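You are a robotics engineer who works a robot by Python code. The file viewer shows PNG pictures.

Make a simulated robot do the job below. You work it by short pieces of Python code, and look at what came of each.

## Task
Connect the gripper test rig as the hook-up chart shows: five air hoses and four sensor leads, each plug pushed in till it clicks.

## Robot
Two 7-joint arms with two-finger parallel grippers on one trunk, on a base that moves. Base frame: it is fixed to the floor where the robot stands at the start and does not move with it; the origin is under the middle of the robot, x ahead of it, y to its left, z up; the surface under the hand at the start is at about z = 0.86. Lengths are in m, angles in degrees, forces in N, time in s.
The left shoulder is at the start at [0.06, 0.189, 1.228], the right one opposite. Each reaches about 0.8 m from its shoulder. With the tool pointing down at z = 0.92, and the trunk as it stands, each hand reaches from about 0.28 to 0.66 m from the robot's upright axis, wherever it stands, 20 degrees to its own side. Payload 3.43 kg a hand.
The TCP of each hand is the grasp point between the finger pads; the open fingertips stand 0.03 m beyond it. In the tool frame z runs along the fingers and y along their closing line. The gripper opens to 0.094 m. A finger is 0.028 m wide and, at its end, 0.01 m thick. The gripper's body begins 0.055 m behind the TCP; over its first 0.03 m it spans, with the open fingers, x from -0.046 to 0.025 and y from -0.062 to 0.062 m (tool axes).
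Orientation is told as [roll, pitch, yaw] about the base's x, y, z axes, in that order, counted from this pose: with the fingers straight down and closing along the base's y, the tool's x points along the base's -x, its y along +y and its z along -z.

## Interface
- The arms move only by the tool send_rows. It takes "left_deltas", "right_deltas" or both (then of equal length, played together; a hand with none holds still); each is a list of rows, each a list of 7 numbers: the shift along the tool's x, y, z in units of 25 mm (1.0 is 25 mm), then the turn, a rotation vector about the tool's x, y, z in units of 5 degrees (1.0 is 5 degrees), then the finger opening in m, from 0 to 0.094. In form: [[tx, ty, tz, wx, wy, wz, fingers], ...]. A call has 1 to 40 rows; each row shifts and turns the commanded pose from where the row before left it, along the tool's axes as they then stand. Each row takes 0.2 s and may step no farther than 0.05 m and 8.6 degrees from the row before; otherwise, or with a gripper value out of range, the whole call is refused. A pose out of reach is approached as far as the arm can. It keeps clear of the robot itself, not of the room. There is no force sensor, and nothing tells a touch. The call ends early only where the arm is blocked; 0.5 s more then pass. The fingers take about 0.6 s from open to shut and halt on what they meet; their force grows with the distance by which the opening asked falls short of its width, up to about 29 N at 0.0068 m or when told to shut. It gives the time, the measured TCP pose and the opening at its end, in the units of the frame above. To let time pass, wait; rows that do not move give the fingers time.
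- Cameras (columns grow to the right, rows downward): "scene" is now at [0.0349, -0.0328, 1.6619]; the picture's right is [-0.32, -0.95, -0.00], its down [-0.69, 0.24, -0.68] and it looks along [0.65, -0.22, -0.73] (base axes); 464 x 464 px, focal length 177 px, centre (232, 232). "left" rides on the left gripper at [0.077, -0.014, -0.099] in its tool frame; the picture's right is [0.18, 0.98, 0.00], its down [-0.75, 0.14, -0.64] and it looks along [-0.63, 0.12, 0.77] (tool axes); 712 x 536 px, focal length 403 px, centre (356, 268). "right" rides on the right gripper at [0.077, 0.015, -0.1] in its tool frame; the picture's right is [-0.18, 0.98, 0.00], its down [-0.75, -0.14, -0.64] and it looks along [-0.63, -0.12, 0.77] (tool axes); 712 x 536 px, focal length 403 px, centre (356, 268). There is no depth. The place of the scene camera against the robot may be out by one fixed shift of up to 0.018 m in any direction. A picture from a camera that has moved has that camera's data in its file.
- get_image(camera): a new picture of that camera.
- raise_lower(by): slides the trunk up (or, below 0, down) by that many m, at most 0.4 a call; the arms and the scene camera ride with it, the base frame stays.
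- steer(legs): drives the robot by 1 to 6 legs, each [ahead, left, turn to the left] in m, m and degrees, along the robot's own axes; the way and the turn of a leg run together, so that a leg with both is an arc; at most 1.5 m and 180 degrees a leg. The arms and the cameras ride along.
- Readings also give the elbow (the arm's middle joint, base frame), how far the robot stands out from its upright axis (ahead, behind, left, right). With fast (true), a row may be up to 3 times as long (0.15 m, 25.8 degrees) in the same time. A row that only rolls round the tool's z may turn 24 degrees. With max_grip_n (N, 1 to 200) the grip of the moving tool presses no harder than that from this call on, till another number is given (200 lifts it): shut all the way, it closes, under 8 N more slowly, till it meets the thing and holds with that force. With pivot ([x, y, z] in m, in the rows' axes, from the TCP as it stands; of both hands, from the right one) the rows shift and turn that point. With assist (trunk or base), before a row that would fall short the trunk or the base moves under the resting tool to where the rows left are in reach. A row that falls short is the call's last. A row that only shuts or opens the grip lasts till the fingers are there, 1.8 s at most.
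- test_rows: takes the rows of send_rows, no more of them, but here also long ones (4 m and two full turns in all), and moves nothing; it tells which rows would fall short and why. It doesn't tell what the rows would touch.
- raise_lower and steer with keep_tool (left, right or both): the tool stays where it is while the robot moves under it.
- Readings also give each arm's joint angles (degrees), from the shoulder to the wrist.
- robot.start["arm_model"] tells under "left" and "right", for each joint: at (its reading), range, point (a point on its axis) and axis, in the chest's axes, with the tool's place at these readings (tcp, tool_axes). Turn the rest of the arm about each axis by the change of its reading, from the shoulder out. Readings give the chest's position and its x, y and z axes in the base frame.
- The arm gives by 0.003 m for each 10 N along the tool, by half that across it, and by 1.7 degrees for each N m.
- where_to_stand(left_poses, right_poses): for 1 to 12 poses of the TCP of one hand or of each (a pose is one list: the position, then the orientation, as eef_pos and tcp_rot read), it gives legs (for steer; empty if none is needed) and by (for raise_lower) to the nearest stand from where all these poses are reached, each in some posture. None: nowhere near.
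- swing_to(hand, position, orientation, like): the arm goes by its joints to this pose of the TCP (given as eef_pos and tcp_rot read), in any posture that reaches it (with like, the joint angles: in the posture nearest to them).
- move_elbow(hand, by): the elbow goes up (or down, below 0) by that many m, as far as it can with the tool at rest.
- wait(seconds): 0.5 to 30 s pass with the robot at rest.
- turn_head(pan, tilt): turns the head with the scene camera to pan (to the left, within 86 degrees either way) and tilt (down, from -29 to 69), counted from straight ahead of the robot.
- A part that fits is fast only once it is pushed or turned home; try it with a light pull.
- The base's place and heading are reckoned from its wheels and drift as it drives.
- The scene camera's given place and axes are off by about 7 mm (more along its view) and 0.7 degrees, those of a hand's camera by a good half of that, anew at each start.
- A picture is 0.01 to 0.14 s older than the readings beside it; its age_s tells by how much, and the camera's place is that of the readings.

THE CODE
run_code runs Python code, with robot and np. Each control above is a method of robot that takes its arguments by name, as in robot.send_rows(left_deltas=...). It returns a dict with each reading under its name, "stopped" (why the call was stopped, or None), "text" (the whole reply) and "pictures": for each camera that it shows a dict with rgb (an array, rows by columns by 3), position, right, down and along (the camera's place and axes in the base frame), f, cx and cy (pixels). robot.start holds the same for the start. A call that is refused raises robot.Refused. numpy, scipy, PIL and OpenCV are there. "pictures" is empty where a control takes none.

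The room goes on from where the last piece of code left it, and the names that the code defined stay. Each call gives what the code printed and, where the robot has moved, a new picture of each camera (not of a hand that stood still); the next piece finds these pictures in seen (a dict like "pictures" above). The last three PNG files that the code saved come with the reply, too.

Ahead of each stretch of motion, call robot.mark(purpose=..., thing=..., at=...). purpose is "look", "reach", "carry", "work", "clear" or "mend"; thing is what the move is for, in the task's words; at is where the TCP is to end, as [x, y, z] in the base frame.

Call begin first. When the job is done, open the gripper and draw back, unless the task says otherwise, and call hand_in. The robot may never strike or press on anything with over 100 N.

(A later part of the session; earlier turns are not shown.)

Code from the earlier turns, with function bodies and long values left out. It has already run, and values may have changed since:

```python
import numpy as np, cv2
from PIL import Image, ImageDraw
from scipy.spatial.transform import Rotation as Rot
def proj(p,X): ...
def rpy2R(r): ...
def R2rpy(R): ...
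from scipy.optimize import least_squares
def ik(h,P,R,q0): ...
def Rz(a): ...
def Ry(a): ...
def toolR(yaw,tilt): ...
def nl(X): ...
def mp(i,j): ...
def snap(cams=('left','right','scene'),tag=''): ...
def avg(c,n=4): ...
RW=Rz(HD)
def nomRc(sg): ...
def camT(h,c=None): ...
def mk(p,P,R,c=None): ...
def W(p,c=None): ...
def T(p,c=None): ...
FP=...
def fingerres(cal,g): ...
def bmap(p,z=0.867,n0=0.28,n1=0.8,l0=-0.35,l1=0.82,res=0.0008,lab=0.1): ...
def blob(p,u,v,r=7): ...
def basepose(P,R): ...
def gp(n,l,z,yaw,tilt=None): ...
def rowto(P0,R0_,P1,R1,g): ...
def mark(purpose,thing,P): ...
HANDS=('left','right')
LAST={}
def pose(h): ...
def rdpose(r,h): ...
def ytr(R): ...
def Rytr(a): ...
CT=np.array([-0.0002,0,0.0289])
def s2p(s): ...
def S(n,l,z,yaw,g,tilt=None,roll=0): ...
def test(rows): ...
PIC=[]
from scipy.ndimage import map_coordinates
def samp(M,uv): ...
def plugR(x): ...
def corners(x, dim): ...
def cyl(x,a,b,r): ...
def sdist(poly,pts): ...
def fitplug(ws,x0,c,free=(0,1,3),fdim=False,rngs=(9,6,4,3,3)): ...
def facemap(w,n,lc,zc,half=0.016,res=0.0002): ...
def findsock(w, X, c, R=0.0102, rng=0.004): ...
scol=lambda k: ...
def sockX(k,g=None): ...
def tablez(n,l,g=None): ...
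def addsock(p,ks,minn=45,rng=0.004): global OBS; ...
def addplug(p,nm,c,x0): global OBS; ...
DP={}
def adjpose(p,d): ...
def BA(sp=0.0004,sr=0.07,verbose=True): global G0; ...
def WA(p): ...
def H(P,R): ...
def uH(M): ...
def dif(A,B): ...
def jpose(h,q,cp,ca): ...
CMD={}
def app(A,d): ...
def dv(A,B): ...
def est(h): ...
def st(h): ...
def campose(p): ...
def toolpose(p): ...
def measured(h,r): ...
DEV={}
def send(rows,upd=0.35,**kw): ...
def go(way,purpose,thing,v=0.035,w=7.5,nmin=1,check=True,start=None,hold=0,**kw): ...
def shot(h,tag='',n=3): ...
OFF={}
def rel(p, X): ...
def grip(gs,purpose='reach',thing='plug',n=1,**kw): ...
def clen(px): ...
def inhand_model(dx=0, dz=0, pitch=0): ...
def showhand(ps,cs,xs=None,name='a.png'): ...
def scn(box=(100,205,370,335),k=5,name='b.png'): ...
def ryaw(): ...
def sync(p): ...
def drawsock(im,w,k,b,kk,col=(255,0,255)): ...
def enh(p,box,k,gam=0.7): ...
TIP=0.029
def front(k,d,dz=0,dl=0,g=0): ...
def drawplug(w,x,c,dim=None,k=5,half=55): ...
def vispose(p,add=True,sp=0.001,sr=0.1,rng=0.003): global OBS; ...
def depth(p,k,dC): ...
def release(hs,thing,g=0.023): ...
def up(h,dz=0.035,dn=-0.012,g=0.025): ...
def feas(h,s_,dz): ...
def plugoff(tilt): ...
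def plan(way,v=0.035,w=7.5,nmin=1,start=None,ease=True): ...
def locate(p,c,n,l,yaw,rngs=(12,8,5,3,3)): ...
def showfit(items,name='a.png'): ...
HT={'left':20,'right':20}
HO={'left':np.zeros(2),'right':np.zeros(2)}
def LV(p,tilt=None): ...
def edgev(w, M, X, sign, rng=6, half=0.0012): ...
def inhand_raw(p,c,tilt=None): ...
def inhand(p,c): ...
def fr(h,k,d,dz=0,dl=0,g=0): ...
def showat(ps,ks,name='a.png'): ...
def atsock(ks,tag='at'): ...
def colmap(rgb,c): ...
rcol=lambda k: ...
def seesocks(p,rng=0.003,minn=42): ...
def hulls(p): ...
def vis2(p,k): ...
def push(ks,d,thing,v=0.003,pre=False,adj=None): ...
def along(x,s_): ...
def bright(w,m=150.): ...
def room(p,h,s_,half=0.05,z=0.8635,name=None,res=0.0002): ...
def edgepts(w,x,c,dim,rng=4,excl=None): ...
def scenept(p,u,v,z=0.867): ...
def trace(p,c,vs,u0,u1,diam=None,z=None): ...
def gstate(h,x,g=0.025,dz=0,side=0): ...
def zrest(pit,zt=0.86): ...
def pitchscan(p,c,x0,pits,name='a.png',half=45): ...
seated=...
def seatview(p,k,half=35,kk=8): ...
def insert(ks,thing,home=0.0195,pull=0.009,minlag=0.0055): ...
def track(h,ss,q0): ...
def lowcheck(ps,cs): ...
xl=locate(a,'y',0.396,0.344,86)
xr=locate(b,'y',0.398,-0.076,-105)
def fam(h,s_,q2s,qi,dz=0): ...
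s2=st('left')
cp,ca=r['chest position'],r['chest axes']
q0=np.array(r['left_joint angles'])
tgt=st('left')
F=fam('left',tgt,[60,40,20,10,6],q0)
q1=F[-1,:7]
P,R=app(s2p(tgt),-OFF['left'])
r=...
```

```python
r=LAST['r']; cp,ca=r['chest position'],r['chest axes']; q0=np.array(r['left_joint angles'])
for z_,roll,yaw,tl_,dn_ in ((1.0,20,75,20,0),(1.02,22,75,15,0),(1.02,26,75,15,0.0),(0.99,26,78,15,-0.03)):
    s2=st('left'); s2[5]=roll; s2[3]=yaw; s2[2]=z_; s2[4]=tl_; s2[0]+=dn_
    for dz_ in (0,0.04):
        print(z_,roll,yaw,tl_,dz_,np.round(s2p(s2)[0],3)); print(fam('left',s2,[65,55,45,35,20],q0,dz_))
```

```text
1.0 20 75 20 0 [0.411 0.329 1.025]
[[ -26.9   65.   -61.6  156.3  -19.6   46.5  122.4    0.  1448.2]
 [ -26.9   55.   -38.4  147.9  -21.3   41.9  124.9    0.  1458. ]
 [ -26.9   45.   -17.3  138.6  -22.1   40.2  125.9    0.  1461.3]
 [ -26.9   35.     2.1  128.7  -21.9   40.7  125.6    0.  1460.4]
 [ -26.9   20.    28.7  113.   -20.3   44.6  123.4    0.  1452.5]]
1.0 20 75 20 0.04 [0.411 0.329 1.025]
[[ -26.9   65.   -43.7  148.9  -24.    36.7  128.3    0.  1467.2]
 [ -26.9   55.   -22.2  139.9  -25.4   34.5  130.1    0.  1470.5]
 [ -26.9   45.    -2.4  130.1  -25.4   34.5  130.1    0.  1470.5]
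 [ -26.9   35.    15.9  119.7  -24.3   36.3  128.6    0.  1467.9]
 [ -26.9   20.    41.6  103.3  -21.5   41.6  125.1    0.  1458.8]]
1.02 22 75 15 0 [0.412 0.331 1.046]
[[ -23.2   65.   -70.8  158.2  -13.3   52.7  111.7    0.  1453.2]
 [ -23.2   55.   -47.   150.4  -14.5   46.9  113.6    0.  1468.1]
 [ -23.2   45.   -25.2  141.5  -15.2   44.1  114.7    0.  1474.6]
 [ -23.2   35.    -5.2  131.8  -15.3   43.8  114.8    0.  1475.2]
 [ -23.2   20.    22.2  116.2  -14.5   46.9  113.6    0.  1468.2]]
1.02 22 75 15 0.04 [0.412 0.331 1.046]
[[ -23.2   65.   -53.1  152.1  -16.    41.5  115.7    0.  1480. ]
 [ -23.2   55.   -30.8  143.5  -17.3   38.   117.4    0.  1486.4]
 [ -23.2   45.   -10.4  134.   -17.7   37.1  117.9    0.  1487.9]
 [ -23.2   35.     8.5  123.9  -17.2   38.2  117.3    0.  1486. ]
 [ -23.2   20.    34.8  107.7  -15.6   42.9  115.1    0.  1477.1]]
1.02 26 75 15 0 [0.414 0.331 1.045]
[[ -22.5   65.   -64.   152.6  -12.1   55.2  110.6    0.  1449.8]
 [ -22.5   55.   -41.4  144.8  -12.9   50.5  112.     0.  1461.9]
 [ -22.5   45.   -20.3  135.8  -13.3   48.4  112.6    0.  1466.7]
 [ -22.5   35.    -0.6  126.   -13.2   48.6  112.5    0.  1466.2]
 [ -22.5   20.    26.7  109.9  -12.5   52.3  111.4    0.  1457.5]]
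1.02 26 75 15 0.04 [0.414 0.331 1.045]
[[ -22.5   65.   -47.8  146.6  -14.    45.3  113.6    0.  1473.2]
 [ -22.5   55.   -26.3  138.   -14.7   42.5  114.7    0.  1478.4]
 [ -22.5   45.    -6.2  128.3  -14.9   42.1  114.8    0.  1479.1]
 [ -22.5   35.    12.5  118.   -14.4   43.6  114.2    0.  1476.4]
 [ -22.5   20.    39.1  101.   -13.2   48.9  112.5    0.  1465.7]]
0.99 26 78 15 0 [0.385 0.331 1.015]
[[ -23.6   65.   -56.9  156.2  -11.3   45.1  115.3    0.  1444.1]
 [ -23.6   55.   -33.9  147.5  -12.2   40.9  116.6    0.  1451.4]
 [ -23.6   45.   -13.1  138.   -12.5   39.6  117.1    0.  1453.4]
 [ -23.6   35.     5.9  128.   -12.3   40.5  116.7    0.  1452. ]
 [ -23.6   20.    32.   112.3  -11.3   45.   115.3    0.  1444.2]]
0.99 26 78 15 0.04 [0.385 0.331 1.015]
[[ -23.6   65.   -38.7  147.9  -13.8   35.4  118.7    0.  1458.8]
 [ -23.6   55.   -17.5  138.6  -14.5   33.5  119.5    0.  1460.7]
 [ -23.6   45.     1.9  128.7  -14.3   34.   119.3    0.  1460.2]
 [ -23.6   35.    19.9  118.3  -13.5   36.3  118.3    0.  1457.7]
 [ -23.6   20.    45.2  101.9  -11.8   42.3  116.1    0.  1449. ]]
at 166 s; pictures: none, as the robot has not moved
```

```python
def fam3(h,s_,q3,qi,dz=0):
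    P,R=s2p(s_)
    def f_(x):
        q=np.r_[x[:2],q3,x[2:]]; Pj,Rj=jpose(h,q,np.array(cp)+[0,0,dz],ca); return np.r_[(Pj-P)*1000,Rot.from_matrix(Rj@R.T).as_rotvec(degrees=True)*3]
    z=least_squares(f_,np.r_[qi[:2],qi[3:]]); return np.r_[z.x[:2],q3,z.x[2:],np.linalg.norm(z.fun)]
for n_,l_,z_,yaw,tl_,roll in ((0.36,0.35,0.93,80,20,14),(0.33,0.36,0.93,80,15,16),(0.33,0.36,0.96,80,15,16),(0.31,0.37,0.96,80,10,18),(0.33,0.36,0.96,70,5,14),(0.35,0.37,0.96,70,0,12),(0.33,0.39,0.96,75,5,16)):
    s2=S(n_,l_,z_,yaw,0.026,tl_); s2[5]=roll; print(s2[:6],np.round(s2p(s2)[0],3))
    for dz_ in (0,0.035):
        print(np.round([fam3('left',s2,q3,q0,dz_) for q3 in(-12,5,20)],0))
```

```text
[ 0.36  0.35  0.93 80.   20.   14.  ] [0.365 0.339 0.956]
[[-30.  53. -12. 147. -48.  18. 161.   0.]
 [-30.  44.   5. 138. -46.  19. 159.   0.]
 [-30.  35.  20. 129. -41.  20. 154.   0.]]
[[-30.  61. -12. 144. -61.  15. 175.   0.]
 [-30.  52.   5. 135. -58.  16. 172.   0.]
 [-30.  43.  20. 127. -52.  17. 166.   0.]]
[ 0.33  0.36  0.93 80.   15.   16.  ] [0.337 0.351 0.957]
[[-26.  53. -12. 153. -59.  11. 168.   0.]
 [-26.  44.   5. 144. -54.  12. 164.   0.]
 [-26.  34.  20. 136. -45.  13. 154.   0.]]
[[-26.  61. -12. 150. -88.   9. 198.   0.]
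 [-26.  52.   5. 141. -82.   9. 192.   0.]
 [-26.  43.  20. 133. -68.  10. 178.   0.]]
[ 0.33  0.36  0.96 80.   15.   16.  ] [0.337 0.351 0.987]
[[-26.  45. -12. 155. -40.  15. 149.   0.]
 [-26.  36.   5. 146. -37.  16. 146.   0.]
 [-26.  27.  20. 138. -32.  18. 141.   0.]]
[[-26.  54. -12. 153. -63.  11. 172.   0.]
 [-26.  45.   5. 144. -58.  11. 167.   0.]
 [-26.  36.  20. 136. -48.  13. 157.   0.]]
[ 0.31  0.37  0.96 80.   10.   18.  ] [0.318 0.364 0.987]
[[-20.  45. -12. 159. -40.  10. 142.   0.]
 [-20.  36.   5. 150. -36.  11. 138.   0.]
 [-20.  26.  20. 142. -29.  13. 131.   0.]]
[[-20.  54. -12. 157. -87.   6. 190.   0.]
 [-20.  45.   5. 148. -77.   6. 180.   0.]
 [-20.  36.  20. 140. -56.   8. 159.   0.]]
[ 0.33  0.36  0.96 70.    5.   14.  ] [0.336 0.355 0.988]
[[-19.  43. -12. 159. -54.   6. 144.   0.]
 [-19.  34.   5. 150. -46.   7. 136.   0.]
 [-19.  24.  20. 142. -33.   9. 123.   0.]]
[[ -19.   53.  -12.  157. -127.    6.  217.    0.]
 [ -19.   43.    5.  148. -117.    6.  208.    0.]
 [ -19.   34.   20.  140.  -88.    5.  179.    0.]]
[ 0.35  0.37  0.96 70.    0.   12.  ] [0.356 0.368 0.988]
[[-10.  42. -12. 157. -25.   5. 105.   0.]
 [-10.  33.   5. 148. -21.   6. 101.   0.]
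 [-10.  24.  20. 140. -14.   9.  94.   0.]]
[[ -10.   51.  -12.  155.   38.   -4.   42.    0.]
 [ -10.   42.    5.  146. -128.    3.  208.    0.]
 [ -10.   33.   20.  138. -245.   -2.  325.    0.]]
[ 0.33  0.39  0.96 75.    5.   16.  ] [0.337 0.385 0.988]
[[-10.  44. -12. 159. -49.   8. 136.   0.]
 [-10.  34.   5. 150. -44.   9. 130.   0.]
 [-10.  25.  20. 141. -34.  11. 120.   0.]]
[[ -10.   53.  -12.  157. -108.    7.  194.    0.]
 [ -10.   44.    5.  148.  -98.    6.  184.    0.]
 [ -10.   34.   20.  139.  -73.    7.  159.    0.]]
at 166 s; pictures: none, as the robot has not moved
```

```python
for n_,l_,z_,yaw,tl_,roll in ((0.35,0.36,1.02,75,10,10),(0.35,0.35,1.04,75,12,7),(0.335,0.35,1.03,75,12,11),(0.36,0.35,1.04,75,12,4)):
    s2=S(n_,l_,z_,yaw,0.026,tl_); s2[5]=roll; print(s2[:6],np.round(s2p(s2)[0],3))
    for dz_ in (0,0.035):
        print(np.round([fam3('left',s2,q3,q0,dz_) for q3 in(-12,5,20)],0))
    rows,ss=plan({'left':[s2]},v=0.03); print(len(rows['left']),test(rows))
```

```text
[ 0.35  0.36  1.02 75.   10.   10.  ] [0.354 0.354 1.048]
[[-22.  27. -12. 158. -26.  20. 123.   0.]
 [-22.  17.   5. 149. -24.  21. 122.   0.]
 [-22.   8.  20. 141. -22.  24. 119.   0.]]
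[[-22.  36. -12. 158. -45.  12. 143.   0.]
 [-22.  27.   5. 150. -41.  13. 139.   0.]
 [-22.  17.  20. 141. -34.  15. 132.   0.]]
6 every row is in reach
[ 0.35  0.35  1.04 75.   12.    7.  ] [0.352 0.343 1.068]
[[-27.  21. -12. 159. -26.  24. 128.   0.]
 [-27.  12.   5. 150. -25.  25. 127.   0.]
 [-27.   2.  20. 142. -22.  27. 124.   0.]]
[[-27.  30. -12. 160. -42.  15. 145.   0.]
 [-27.  21.   5. 151. -40.  16. 142.   0.]
 [-27.  11.  20. 143. -34.  18. 136.   0.]]
6 every row is in reach
[ 0.335  0.35   1.03  75.    12.    11.   ] [0.339 0.343 1.058]
[[-28.  24. -12. 159. -23.  24. 126.   0.]
 [-28.  15.   5. 150. -22.  25. 125.   0.]
 [-28.   6.  20. 142. -20.  28. 123.   0.]]
[[-28.  34. -12. 159. -37.  15. 141.   0.]
 [-28.  25.   5. 151. -34.  16. 138.   0.]
 [-28.  15.  20. 142. -29.  19. 133.   0.]]
6 every row is in reach
[ 0.36  0.35  1.04 75.   12.    4.  ] [0.36  0.343 1.068]
[[-27.  20. -12. 160. -31.  21. 132.   0.]
 [-27.  11.   5. 151. -30.  22. 131.   0.]
 [-27.   1.  20. 142. -27.  25. 127.   0.]]
[[-27.  30. -12. 161. -54.  14. 156.   0.]
 [-27.  20.   5. 152. -50.  14. 152.   0.]
 [-27.  11.  20. 143. -42.  16. 144.   0.]]
6 every row is in reach
at 166 s; pictures: scene
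```

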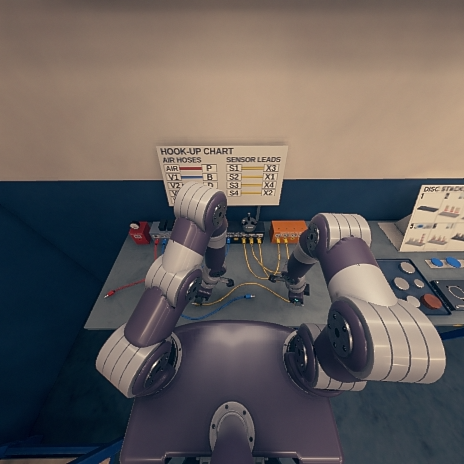

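```python
s2=S(0.355,0.35,1.03,77,0.026,13); s2[5]=7
go({'left':[s2]},'mend','left arm posture for the yellow plug',v=0.03,upd=0)
r=LAST['r']; print(r['left_joint angles'],r['chest position'],r['left_elbow'],r['right_joint angles'])
```

```text
left 6 rows t=168.1 at [0.355 0.35  1.03 ] [77. 13.  7.] dev [-0.1 -1.2 -0.1] [0.5 0.  0.1] open 0.0258
[-27.9, 13.1, 7.6, 147.9, -27.4, 24.4, 132.3] [0.2315, 0.0407, 1.223] [0.4427, 0.0005, 1.5153] [2.6, 2.0, 75.3, 95.4, -60.2, 22.6, 161.2]
at 168 s; pictures: scene, left
```

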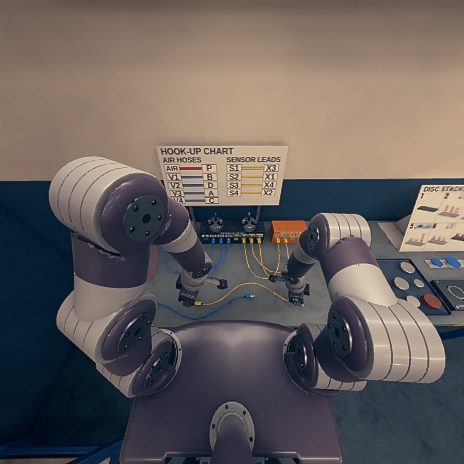

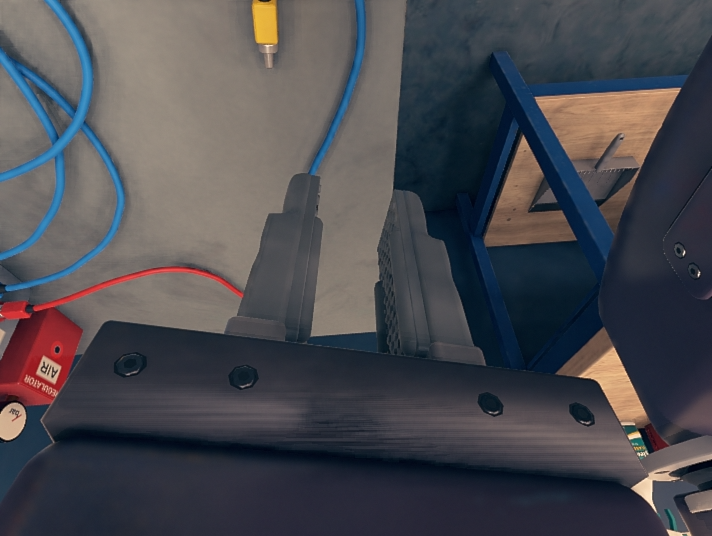

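```python
s1=S(0.385,0.343,0.955,80,0.026,17); s1[5]=7
go({'left':[s1,gstate('left',xl,0.026,dz=0.03)]},'reach','yellow sensor lead plug (S1 end)',v=[0.035,0.022])
r=LAST['r']; print(r['left_joint angles'],r['chest position'],r['left_elbow'],r['right_joint angles'])
a=shot('left','hovY4l2'); b=shot('right','hovY4r2')
xl=locate(a,'y',*xl[[0,1,3]]); xr=locate(b,'y',*xr[[0,1,3]])
Image.fromarray(np.hstack([drawplug(W(a),xl,'y',k=5,half=50),drawplug(W(b),xr,'y',k=5,half=50)])).save('a.png')
Image.fromarray(np.hstack([room(a,'left',gstate('left',xl,0.023)),room(b,'right',gstate('right',xr,0.023))])).save('b.png'); print(OFF,DEV)
```

```text
left 6 rows t=169.7 at [0.3917 0.3403 0.8967] [83.3 20.1  0.1] dev [-0.3 -1.1 -0.6] [0.3 0.2 0.2] open 0.0258
[-33.2, 10.5, 65.4, 101.5, -57.1, 21.5, 173.6] [0.2317, 0.0404, 1.223] [0.4393, -0.0684, 1.3829] [2.6, 2.0, 75.3, 95.3, -60.2, 22.6, 161.2]
left plug [ 0.3961  0.3474  0.8669 83.7127] err 0.27 [125]
right plug [   0.3957   -0.0767    0.8668 -105.9145] err 0.26 [140]
{'left': array([ 0.0002,  0.0013,  0.0005, -0.0023,  0.0007,  0.0022]), 'right': array([ 0.0002, -0.0012, -0.    , -0.0007,  0.0001,  0.0028])} {'left': array([-0.0003, -0.0011, -0.0006,  0.0059,  0.004 ,  0.0034]), 'right': array([ 0.0013, -0.0014, -0.0004,  0.0005, -0.0015,  0.0007])}
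at 170 s; pictures: scene, left, a.png, b.png
```

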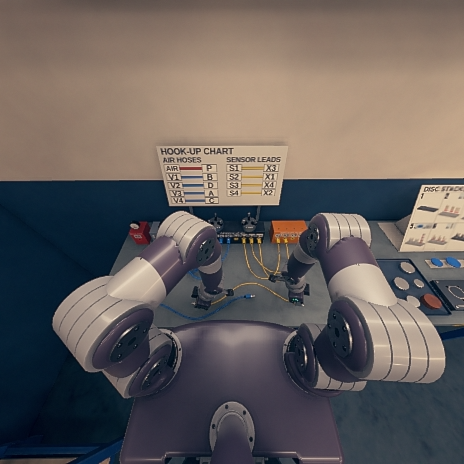

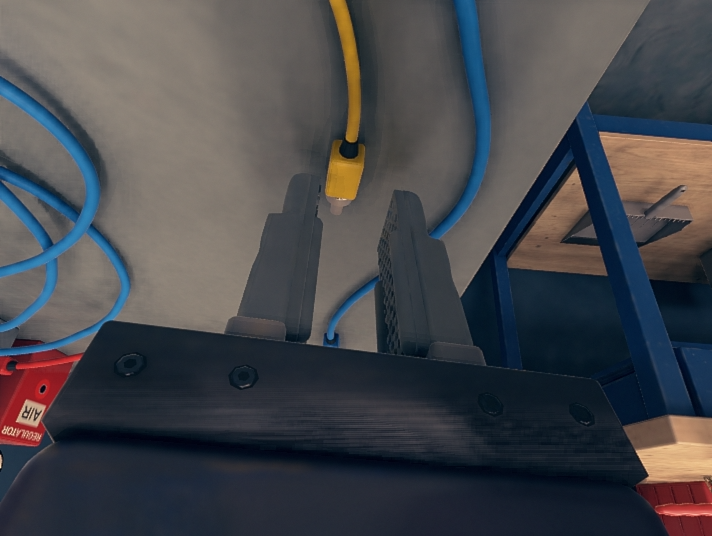

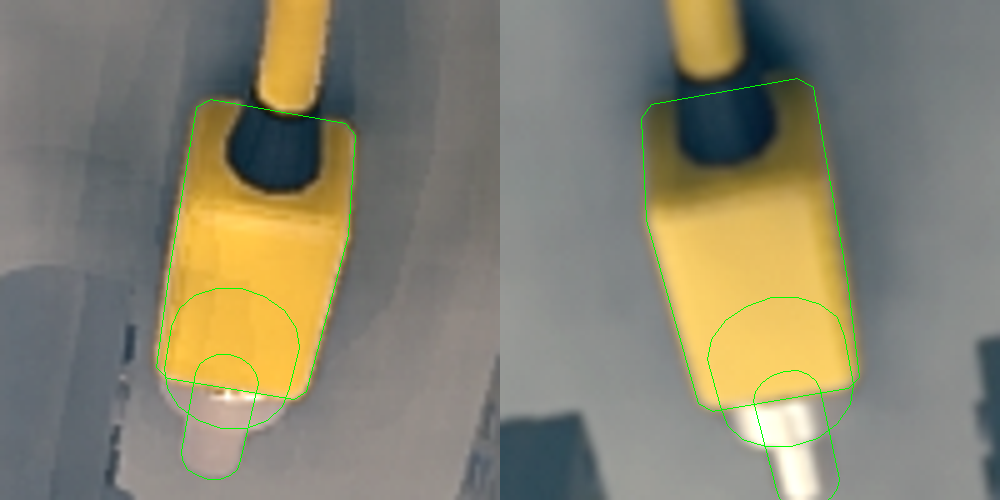

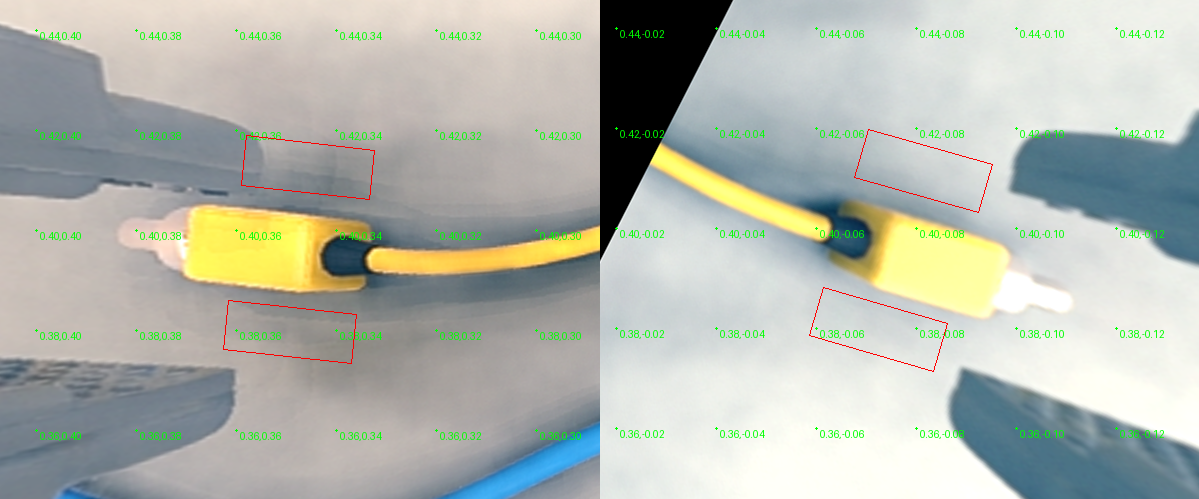

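```python
HT.update(left=19,right=20)
go({'left':[gstate('left',xl,dz=0.012),gstate('left',xl)],'right':[gstate('right',xr,dz=0.012),gstate('right',xr)]},'reach','yellow sensor lead plugs (S1 to X3)',v=[0.014,0.01])
r=LAST['r']; print(r['left_joint angles'],r['right_joint angles'])
a=shot('left','lowY4l'); b=shot('right','lowY4r'); ok=lowcheck([a,b],'yy'); print(ok)
if ok:
    grip({'left':0,'right':0},thing='yellow sensor lead plugs (S1 to X3)')
    a=shot('left','gY4l'); b=shot('right','gY4r'); inhand(a,'y'); inhand(b,'y')
```

```text
left 4 rows t=171.0 at [0.3965 0.3468 0.8668] [83.7 19.  -0.1] dev [ 1.1 -1.2  0.2] [ 0.1 -0.2 -0.1] open 0.0249
right 4 rows t=171.0 at [ 0.3959 -0.0762  0.8668] [-105.9   19.9    0. ] dev [ 0.5  1.3 -0.1] [ 0.1 -0.1  0.1] open 0.025
[-30.2, 7.6, 77.8, 90.5, -56.6, 21.0, 170.0] [2.4, 5.8, 80.9, 88.2, -63.9, 21.7, 166.3]
left ft -1.09 expected -0.07
right ft 0.75 expected -0.29
True
grip {'left': (0.0128, array([ 0.7, -0.6, -0.1])), 'right': (0.0131, array([ 0.3,  0.3, -0.1]))} 171.7
left in hand: ft -0.29 bt -1.03 offset f,up [0.08 0.14]
right in hand: ft 0.97 bt 3.38 offset f,up [0.5  1.05]
at 172 s; pictures: scene, right, left
```

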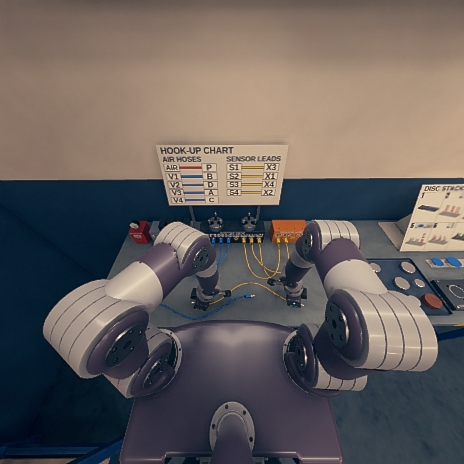

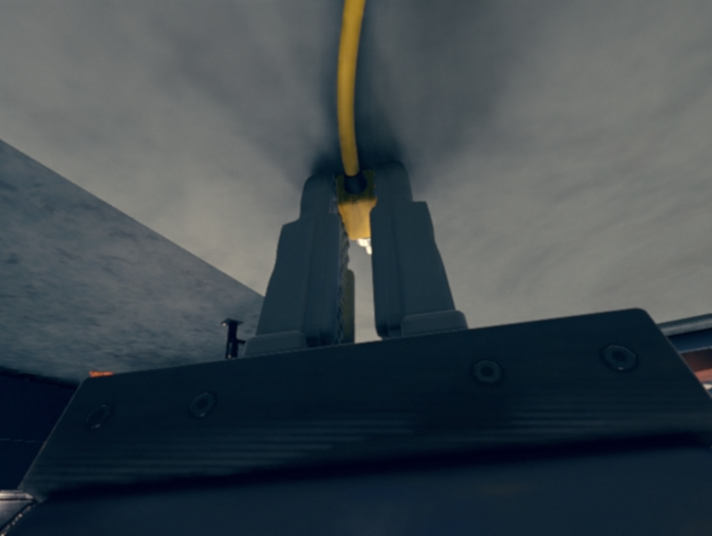

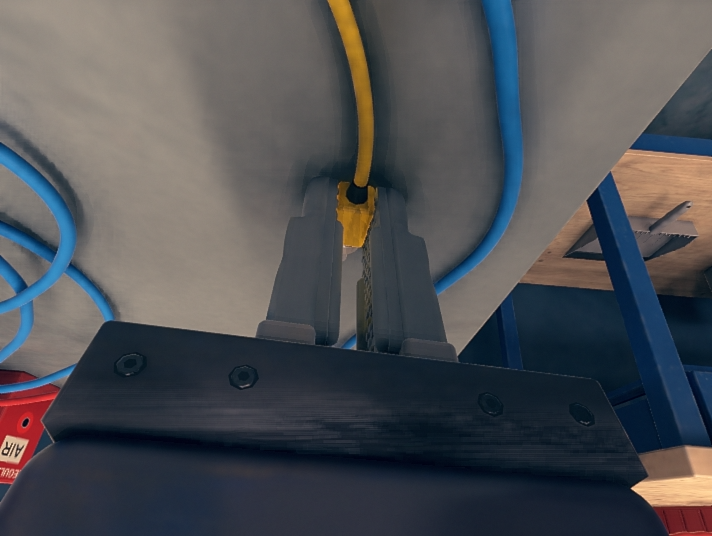

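```python
KS={'left':'S1','right':'X3'}
def lift(h,z,dn=0.003,dl=0):
    s_=st(h); s_[2]=z; s_[0]+=dn; s_[1]+=dl; s_[6]=0; return s_
way={'left':[lift('left',0.90,0.004,-0.004),S(0.47,0.295,0.985,62,0,HT['left']),S(0.60,0.21,0.985,20,0,HT['left']),fr('left','S1',0.024,0.028),fr('left','S1',0.007)],
     'right':[lift('right',0.90,0.004,0.002),S(0.47,-0.09,0.985,-72,0,HT['right']),S(0.60,-0.125,0.985,-20,0,HT['right']),fr('right','X3',0.024,0.028),fr('right','X3',0.007)]}
V_=[0.018,0.035,0.042,0.03,0.014]
rows,ss=plan(way,v=V_); print(len(rows['left']),test(rows)); print(np.round(np.linalg.norm(ss['left'][:,:3]-ss['right'][:,:3],axis=1),3))
go(way,'carry','yellow sensor lead to S1 and X3',v=V_)
r=LAST['r']; print(r['left_joint angles'],r['right_joint angles'])
ps=atsock(KS)
```

```text
23 right hand would fall short: row 17 (row 17: the arm can't take that pose from this posture; short by 0.014 m and 5.0 degrees; another posture of the arm reaches the last pose; with assist the robot looks for a place from which the rows are in reach)
[0.423 0.422 0.419 0.416 0.412 0.406 0.399 0.392 0.385 0.379 0.374 0.369 0.364 0.359 0.352 0.345 0.337 0.326 0.313 0.303 0.3   0.3   0.3   0.3  ]
Traceback (most recent call last):
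  File "code113", line 8, in <module>
    go(way,'carry','yellow sensor lead to S1 and X3',v=V_)
    ~~^^^^^^^^^^^^^^^^^^^^^^^^^^^^^^^^^^^^^^^^^^^^^^^^^^^^
RuntimeError: right hand would fall short: row 17 (row 17: the arm can't take that pose from this posture; short by 0.014 m and 5.0 degrees; another posture of the arm reaches the last pose; with assist the robot looks for a place from which the rows are in reach)
at 172 s; pictures: scene
```

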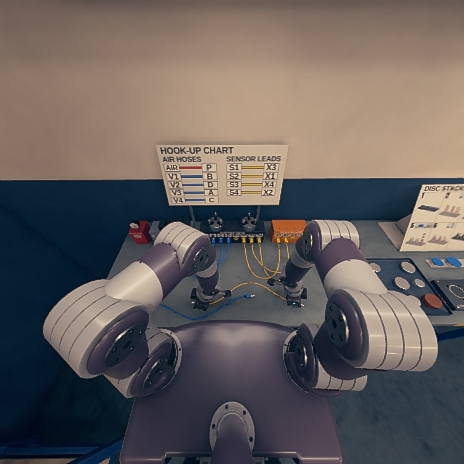

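```python
r=LAST['r']; cp,ca=r['chest position'],r['chest axes']; CH=RW.T@np.array(cp)
print(track('right',ss['right'],r['right_joint angles'])[10:])
def mkway(t1,t2,y2,z2,t3):
    f3=fr('right','X3',0.024,0.028); f3[4]=t3
    return {'left':[lift('left',0.90,0.004,-0.004),S(0.47,0.295,0.985,62,0,HT['left']),S(0.60,0.21,0.985,20,0,HT['left']),fr('left','S1',0.024,0.028),fr('left','S1',0.007)],
     'right':[lift('right',0.90,0.004,0.002),S(0.47,-0.09,0.985,-72,0,t1),S(0.60,-0.125,z2,y2,0,t2),f3,fr('right','X3',0.007)]}
for arg in ((18,13,-20,0.985,16),(18,13,-30,0.985,17),(20,20,-35,0.985,20),(17,10,-20,0.985,15)):
    way=mkway(*arg); rows,ss=plan(way,v=V_); print(arg,test(rows)); print(track('right',ss['right'],r['right_joint angles'])[10:,4:6].T)
```

```text
[[   9.    4.   49.  108.  -68.   17.  116.    0.]
 [  11.    6.   47.  107.  -71.   14.  110.    0.]
 [  13.   10.   43.  107.  -73.   11.  104.    0.]
 [  14.   14.   38.  107.  -74.    9.   98.    0.]
 [  16.   20.   31.  109.  -75.    6.   91.    0.]
 [  17.   28.   19.  113.  -75.    4.   84.    0.]
 [  18.   43.   -7.  123.  -60.    1.   63.    0.]
 [  18.   48.  -12.  121. -153.   -3.  149.    0.]
 [  19.   53.  -11.  115. -138.   -6.  127.    0.]
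 [  19.   58.  -11.  108. -136.   -9.  120.    0.]
 [  18.   61.  -11.  105. -137.   -9.  120.    0.]
 [  18.   64.  -12.  102. -139.  -10.  122.    0.]
 [  18.   65.  -12.  100. -140.  -10.  123.    0.]
 [  18.   66.  -12.   99. -139.   -9.  122.    0.]]
(18, 13, -20, 0.985, 16) every row is in reach
[[-60. -59. -54. -43. -25. -11.  -3.   3.  10.  17.  20.  25.  32.  38.]
 [ 14.  12.  10.   8.   9.  11.  13.  15.  16.  16.  15.  13.  11.  10.]]
(18, 13, -30, 0.985, 17) every row is in reach
[[-58. -53. -43. -29. -18. -10.  -4.   4.  12.  19.  23.  27.  32.  35.]
 [ 15.  13.  12.  12.  14.  15.  16.  15.  15.  15.  14.  13.  11.  11.]]
(20, 20, -35, 0.985, 20) every row is in reach
[[-65. -66. -65. -63. -60. -54. -45. -14.  21.  32.  36.  35.  35.  34.  34.]
 [ 18.  16.  14.  12.  10.   8.   6.   4.   6.   9.  11.  11.  11.  11.  11.]]
(17, 10, -20, 0.985, 15) every row is in reach
[[-56. -51. -41. -26. -13.  -6.  -2.   2.   7.  13.  17.  22.  31.  36.]
 [ 14.  11.  10.  11.  13.  16.  19.  20.  20.  18.  16.  14.  12.  10.]]
at 172 s; pictures: scene
```

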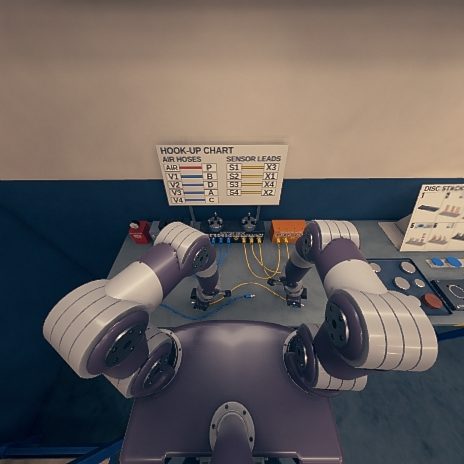

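```python
way=mkway(18,13,-30,0.985,17); rows,ss=plan(way,v=V_)
T_=track('left',ss['left'],r['left_joint angles']); print(T_[:,5].min(),T_[:,2].min())
assert T_[:,5].min()>6
go(way,'carry','yellow sensor lead to S1 and X3',v=V_)
r=LAST['r']; print(r['left_joint angles'],r['right_joint angles'])
ps=atsock(KS)
```

```text
20.0 20.0
left 23 rows t=177.4 at [0.6831 0.1783 0.9042] [ 0.5 18.9 -0. ] dev [-0.4 -0.3 -0.4] [-0.   0.2 -0.2] open 0.0128
right 23 rows t=177.4 at [ 0.6856 -0.1211  0.9038] [ 0.5 20.   0.1] dev [-0.4  0.8  1.2] [ 0.2  0.  -0. ] open 0.0131
[-26.5, 50.4, 27.6, 66.2, -24.9, 20.4, 49.2] [17.4, 54.5, 11.6, 87.0, 39.0, 10.0, -55.6]
left in hand: ft -0.28 bt -1.11 offset f,up [0.1  0.19]
left vis ['A'] dC mm [ 0.3  -0.75 -0.83] drot [-0.02  0.   -0.01] res 0.10
right in hand: ft 0.58 bt 0.14 offset f,up [0.38 0.77]
no sockets seen
at 177 s; pictures: scene, right, left, a.png
```

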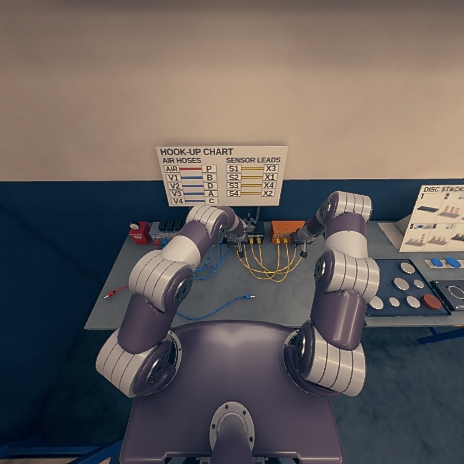

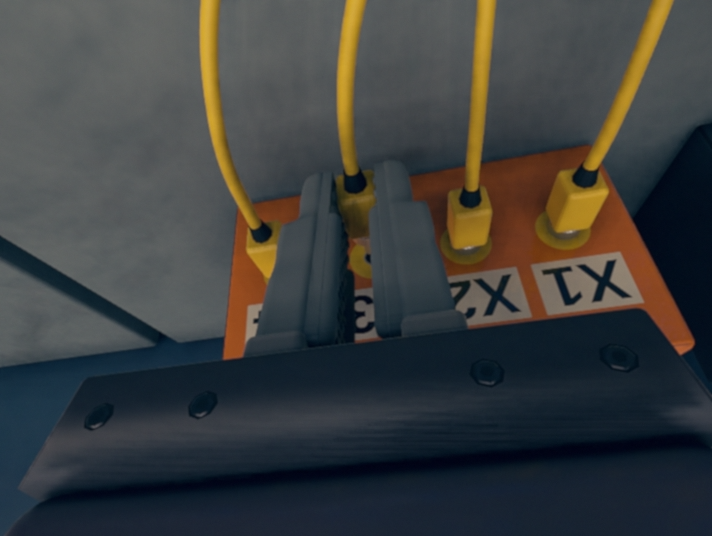

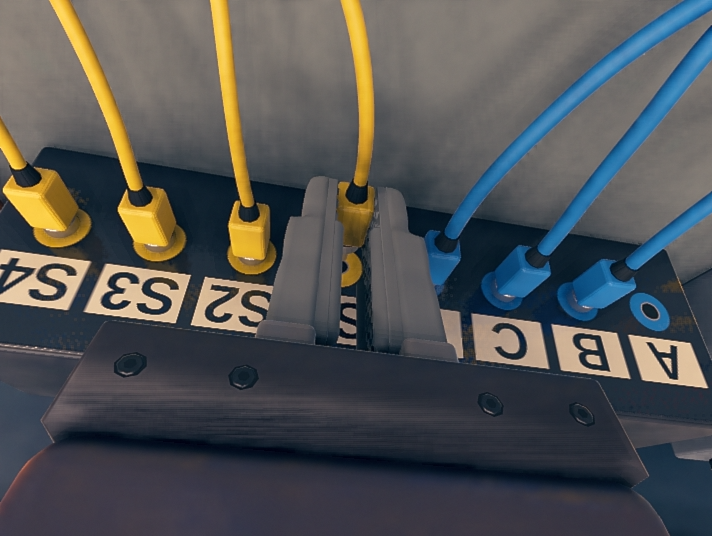

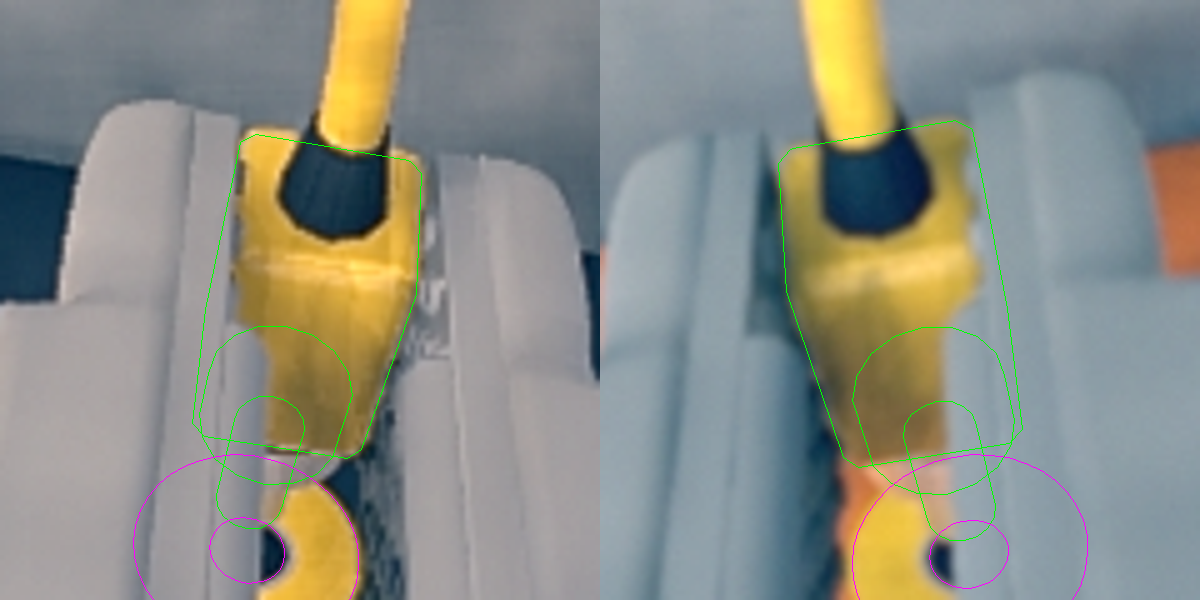

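```python
from scipy.ndimage import gaussian_filter
REF={}
GROUPS=[('AIR','AIR'),('P','V4'),('A','S4'),('X1','X4')]
def facepts(zr=(0.9175,0.936)):
    out=[]
    for k0,k1 in GROUPS:
        A_,B_=sockX(k0),sockX(k1)
        for l_ in np.arange(B_[1]-0.02,A_[1]+0.02,0.0005):
            n_=A_[0]+(l_-A_[1])*(-0.0095)
            for z_ in np.arange(*zr,0.0005): out.append([n_,l_,z_])
    return np.array(out)
FPTS=facepts()
def okpix(p,uv,mar=10):
    sc_=np.array(FP[p['cam']][4:]); m,c=np.polyfit(sc_[:,0],sc_[:,1],1)
    u,v=uv.T; ok=(u>mar)&(u<712-mar)&(v>mar)&(v<m*u+c-48-mar)&(np.abs(u-356)>40)
    for h_ in hulls(p): ok&=sdist(h_,uv)>mar+6
    return ok
def gray(p): return gaussian_filter(np.asarray(p['rgb'],float).mean(2),1.0)
def visface(p,p0,sp=0.002,sr=0.3):
    w0=WA(p0); X=FPTS[(FPTS-w0['position'])@w0['along']>0.03]; X=X[np.linalg.norm(X-w0['position'],axis=1)<0.24]
    X=X[okpix(p0,proj(w0,X))&okpix(p,proj(W(p),X))]
    if len(X)<300: print('too few face points',len(X)); return None
    sg=np.array([sp]*3+[np.radians(sr)]*3); d=np.zeros(6)
    for bl in (3,1.2):
        g0=gaussian_filter(np.asarray(p0['rgb'],float).mean(2),bl); g1=gaussian_filter(np.asarray(p['rgb'],float).mean(2),bl)
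        I0=map_coordinates(g0,proj(w0,X).T[::-1],order=1); I0=(I0-I0.mean())/I0.std()
        def f_(d):
            I=map_coordinates(g1,proj(mk(p,*adjpose(p,d*sg)),X).T[::-1],order=1); I=(I-I.mean())/I.std(); return np.r_[(I-I0)*2.0,d]
        z=least_squares(f_,d,diff_step=None,x_scale=1,loss='soft_l1',jac='3-point'); d=z.x
    DP[p['id']]=d*sg; P,R=adjpose(p,d*sg); P0,R0_=toolpose(p); dC=(P+R@CT)-(P0+R0_@CT)
    print(p['cam'],'face',len(X),'dC mm',np.round(dC*1000,2),'drot',np.round(np.degrees((d*sg)[3:]),2),'res %.2f'%(np.sqrt(np.mean(z.fun[:-6]**2))/2)); return dC
def vis2(p,k):
    h=p['cam']; keep=p['pose']; p['pose']=app(p['pose'],DEV[h]); dC=vispose(p,add=False,sp=0.0008,sr=0.12)
    if dC is None and h in REF:
        try: visface(p,REF[h])
        except Exception as e: print('visface failed',e)
    P,R=adjpose(p,DP.get(p['id'],np.zeros(6))); e=P+R@CT-sockX(k)+[HO[h][0],0,HO[h][1]]; lag=(P+R@CT)-(keep[0]+keep[1]@CT)
    ft,bt=inhand_raw(p,scol(k))
    print('  ',k,'depth %.1f'%((e[0]+TIP)*1000),'off l,z',np.round(e[1:]*1000,1),'lag',np.round(lag*1000,1),'ft,bt %.2f %.2f'%(ft,bt)); return e[0]+TIP,lag
REF={p['cam']:p for p in ps}
# self-test on fresh pictures at the same pose, and the neighbours' seat as a check on the pose
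for h in HANDS:
    p=shot(h,'t',2); visface(p,REF[h])
seated(ps[0],['S2','S3']); seated(ps[1],['X1','X2'])
```

```text
left face 13276 dC mm [-0. -0.  0.] drot [0. 0. 0.] res 0.00
right face 4783 dC mm [ 0.01 -0.   -0.  ] drot [0.   0.   0.01] res 0.01
S2 centre to face 18.0 mm 6.7 0.45 [127]
S3 centre to face 17.3 mm 5.3 0.42 [132]
X1 centre to face 18.4 mm -5.7 1.33 [136]
X2 centre to face 17.3 mm -9.6 0.77 [135]
at 177 s; pictures: none, as the robot has not moved
```

```python
ok=insert(KS,'yellow sensor lead plugs into S1 and X3'); print(ok)
```

```text
left 6 rows t=179.1 at [0.6973 0.1786 0.9043] [ 0.5 19.   0. ] dev [-2.9 -0.4 -0.4] [0.1 0.3 0. ] open 0.0128
right 6 rows t=179.1 at [ 0.6998 -0.1213  0.9037] [ 0.5 20.   0. ] dev [-2.7  0.6 -0.4] [-0.1  0.1 -0.1] open 0.0131
left vis ['A'] dC mm [-0.04 -0.09 -0.21] drot [-0.01  0.    0.  ] res 0.04
   S1 depth 3.9 off l,z [-0.7 -0.7] lag [-3.1 -0.5 -0.7] ft,bt -0.29 -1.04
no sockets seen
right face 4783 dC mm [ 0.32 -0.28  0.34] drot [-0.12 -0.02  0.03] res 0.12
   X3 depth 4.6 off l,z [-0.  -0.1] lag [-2.4  0.2 -0.1] ft,bt 0.57 0.14
left 6 rows t=180.5 at [0.7098 0.1784 0.9039] [ 0.5 19.   0. ] dev [-6.3  0.3  0.8] [0.1 0.7 0.1] open 0.0128
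right 6 rows t=180.5 at [ 0.7123 -0.1211  0.9036] [ 0.5 20.  -0. ] dev [-8.  -0.  -0.3] [-0.   0.5 -0. ] open 0.0131
left vis ['A'] dC mm [-0.06 -0.34 -0.68] drot [-0.04  0.01  0.  ] res 0.10
   S1 depth 12.8 off l,z [-0.4 -0.4] lag [-6.7 -0.  -0. ] ft,bt -0.48 -1.06
no sockets seen
right face 4783 dC mm [ 0.29 -0.02  0.51] drot [-0.09 -0.09  0.  ] res 0.13
   X3 depth 11.5 off l,z [-0.   0.1] lag [-8.  -0.1  0.1] ft,bt 0.84 0.12
left 4 rows t=181.6 at [0.6993 0.1783 0.9039] [ 0.5 19.   0. ] dev [3.5 0.5 0.5] [ 0.  -0.1  0.3] open 0.0128
right 4 rows t=181.6 at [ 0.7018 -0.1212  0.9036] [ 0.5 20.   0. ] dev [2.7 0.3 0.2] [-0.3 -0.2 -0. ] open 0.0131
left vis ['A'] dC mm [ 0.1  -0.58 -0.91] drot [-0.06  0.01 -0.01] res 0.13
   S1 depth 12.7 off l,z [-0.5 -0.7] lag [ 3.7 -0.  -0.3] ft,bt -0.41 -1.06
no sockets seen
right face 4783 dC mm [-0.35 -0.13 -0.35] drot [-0.02 -0.01  0.02] res 0.13
   X3 depth 11.5 off l,z [-0.1 -0.1] lag [ 2.5  0.  -0.1] ft,bt 0.53 0.12
HOLDS
True
at 182 s; pictures: scene, right, left, a.png
```

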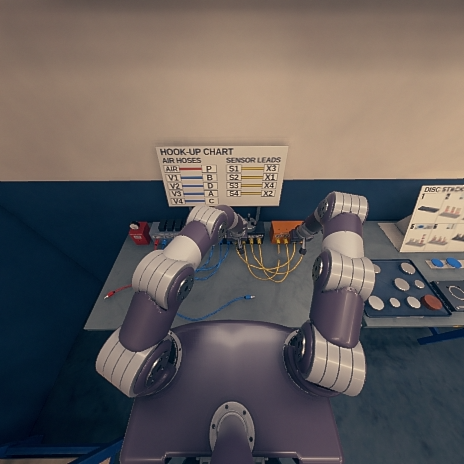

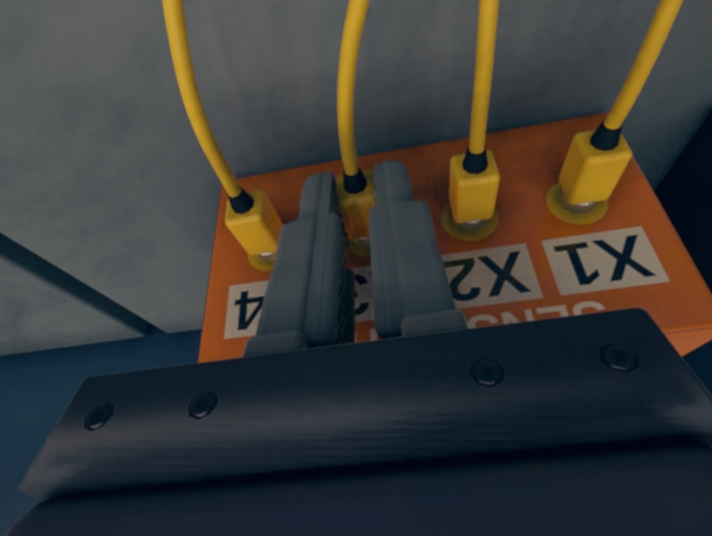

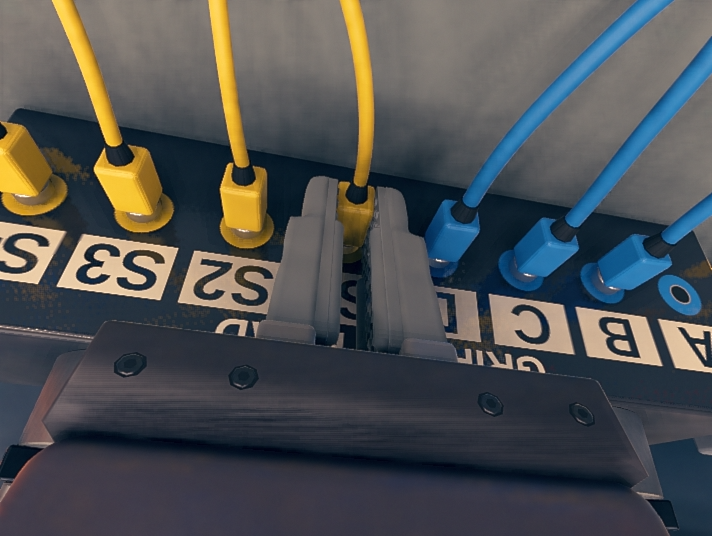

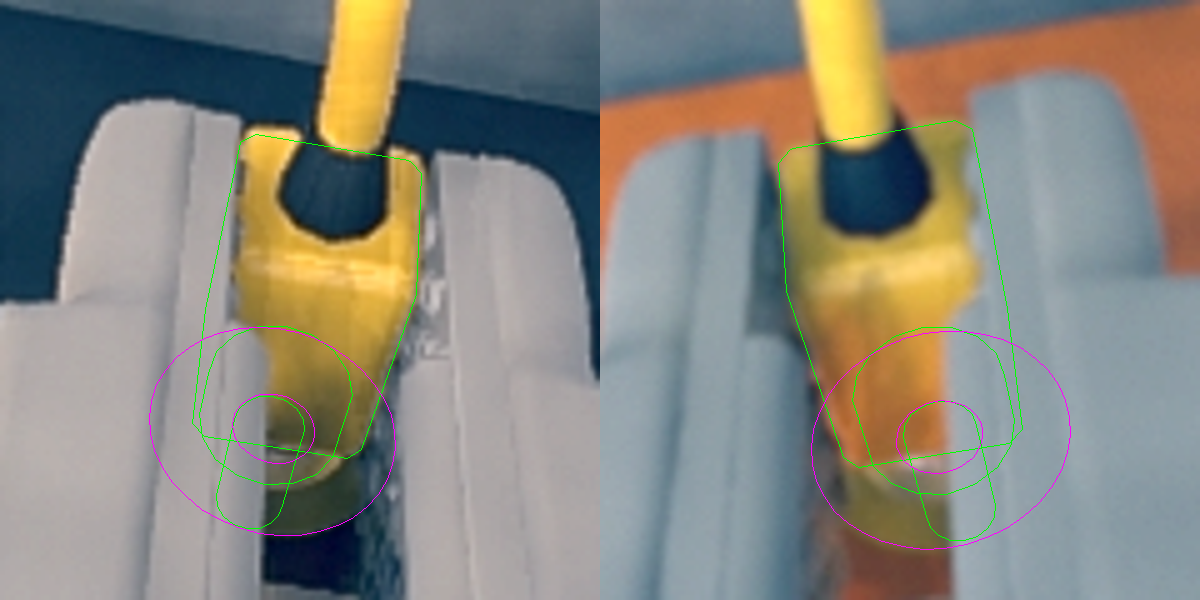

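```python
sc=scn()
```

```text
at 182 s; pictures: b.png
```

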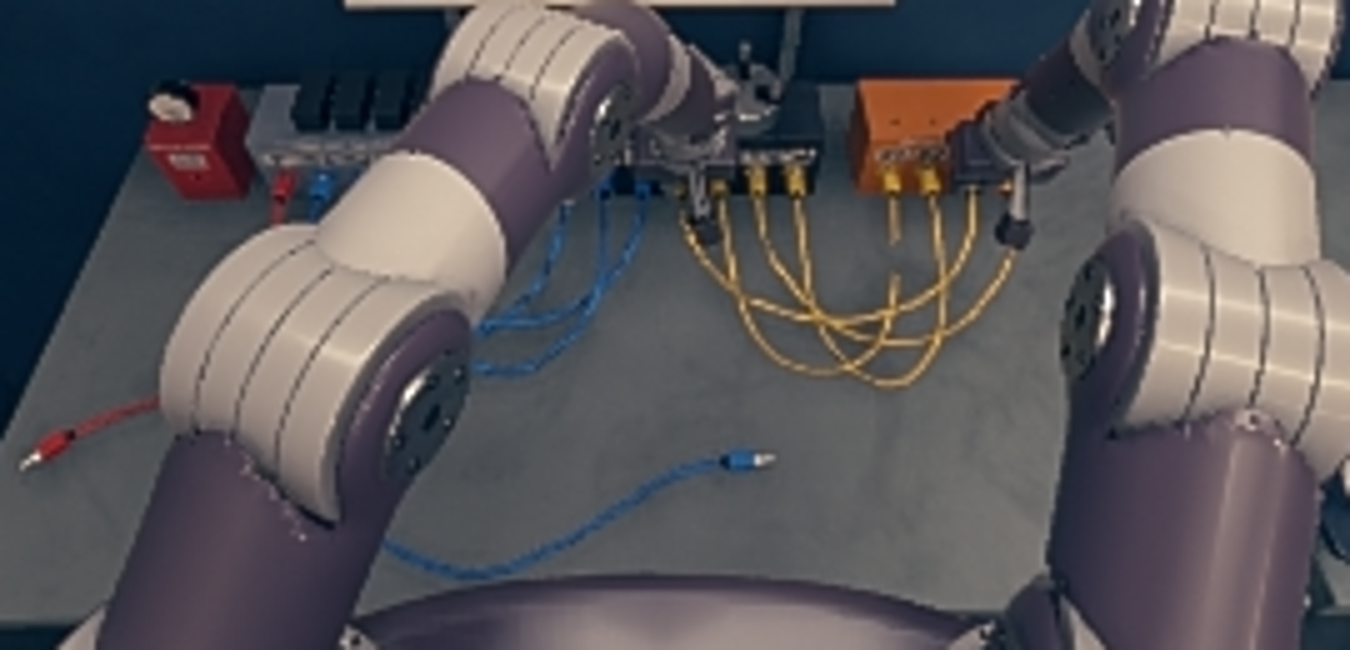

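```python
print(scenept(sc,100+740/5,205+461/5),scenept(sc,100+775/5,205+459/5),'red',scenept(sc,100+52/5,205+446/5),scenept(sc,100+22/5,205+467/5))
pa=[p for p in PIC if p.get('tag','').startswith('hovY4l')]
print(len(pa),[p['tag'] for p in pa])
r=LAST['r']; cp,ca=r['chest position'],r['chest axes']; CH=RW.T@np.array(cp)
def wayB3():
    return {'left':[up('left'),S(0.58,0.30,0.985,30,0.026,15),S(0.43,0.535,0.945,80,0.026,19),S(0.40,0.57,0.90,90,0.026,19)],
     'right':[up('right'),S(0.58,-0.05,0.985,-35,0.026,13),S(0.45,0.10,0.945,-82,0.026,17),S(0.43,0.125,0.90,-88,0.026,17)]}
u_=up('right'); 
way=wayB3(); way['right'][0][4]=17
rows,ss=plan(way,v=[0.02,0.042,0.042,0.025]); print(len(rows['left']),test(rows))
for h in HANDS: print(track(h,ss[h],r[h+'_joint angles']))
```

```text
[0.4268 0.1267] [0.4285 0.0956] red [0.4416 0.7414] [0.423  0.7598]
2 ['hovY4l', 'hovY4l2']
20 every row is in reach
[[-26.  54.  25.  63. -22.  23.  46.   0.]
 [-26.  53.  25.  64. -22.  23.  45.   0.]
 [-26.  49.  25.  66. -22.  23.  45.   0.]
 [-26.  46.  26.  69. -22.  23.  46.   0.]
 [-26.  42.  28.  73. -23.  23.  50.   0.]
 [-26.  36.  30.  77. -25.  23.  55.   0.]
 [-24.  31.  33.  82. -27.  23.  62.   0.]
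 [-22.  25.  36.  87. -28.  23.  68.   0.]
 [-20.  19.  40.  91. -30.  22.  75.   0.]
 [-18.  15.  44.  94. -34.  21.  82.   0.]
 [-15.   9.  49.  97. -38.  21.  90.   0.]
 [-11.   4.  55.  98. -43.  20.  98.   0.]
 [ -6.  -2.  61.  99. -47.  20. 104.   0.]
 [ -1.  -7.  67.  99. -51.  20. 110.   0.]
 [  5. -10.  72.  98. -55.  20. 114.   0.]
 [ 11. -12.  76.  97. -58.  20. 117.   0.]
 [ 16. -14.  80.  95. -60.  20. 120.   0.]
 [ 19. -14.  83.  93. -61.  19. 122.   0.]
 [ 23. -13.  87.  89. -63.  19. 124.   0.]
 [ 25. -12.  91.  85. -66.  19. 127.   0.]
 [ 26. -12.  93.  82. -67.  19. 128.   0.]]
[[ 17.  59.   7.  85.  31.  12. -47.   0.]
 [ 17.  58.   6.  86.  27.  13. -43.   0.]
 [ 17.  56.   4.  88.  20.  15. -36.   0.]
 [ 17.  54.   4.  90.  17.  17. -33.   0.]
 [ 16.  51.   4.  94.  13.  16. -26.   0.]
 [ 15.  47.   4. 100.   6.  15. -12.   0.]
 [ 12.  42.   6. 105.  -4.  13.   8.   0.]
 [  9.  36.  10. 108. -16.  13.  30.   0.]
 [  6.  30.  16. 110. -26.  13.  51.   0.]
 [  3.  25.  24. 109. -33.  14.  67.   0.]
 [ -1.  19.  32. 108. -39.  15.  84.   0.]
 [ -6.  14.  39. 107. -43.  17.  99.   0.]
 [-11.  11.  44. 105. -44.  20. 112.   0.]
 [-17.   9.  48. 104. -43.  23. 124.   0.]
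 [-23.   9.  50. 103. -41.  25. 133.   0.]
 [-27.  10.  51. 101. -38.  27. 140.   0.]
 [-31.  11.  52. 100. -36.  27. 145.   0.]
 [-33.  13.  53.  99. -34.  28. 149.   0.]
 [-35.  15.  55.  96. -33.  27. 152.   0.]
 [-36.  18.  56.  94. -33.  26. 156.   0.]
 [-37.  19.  57.  93. -34.  25. 157.   0.]]
at 182 s; pictures: scene
```

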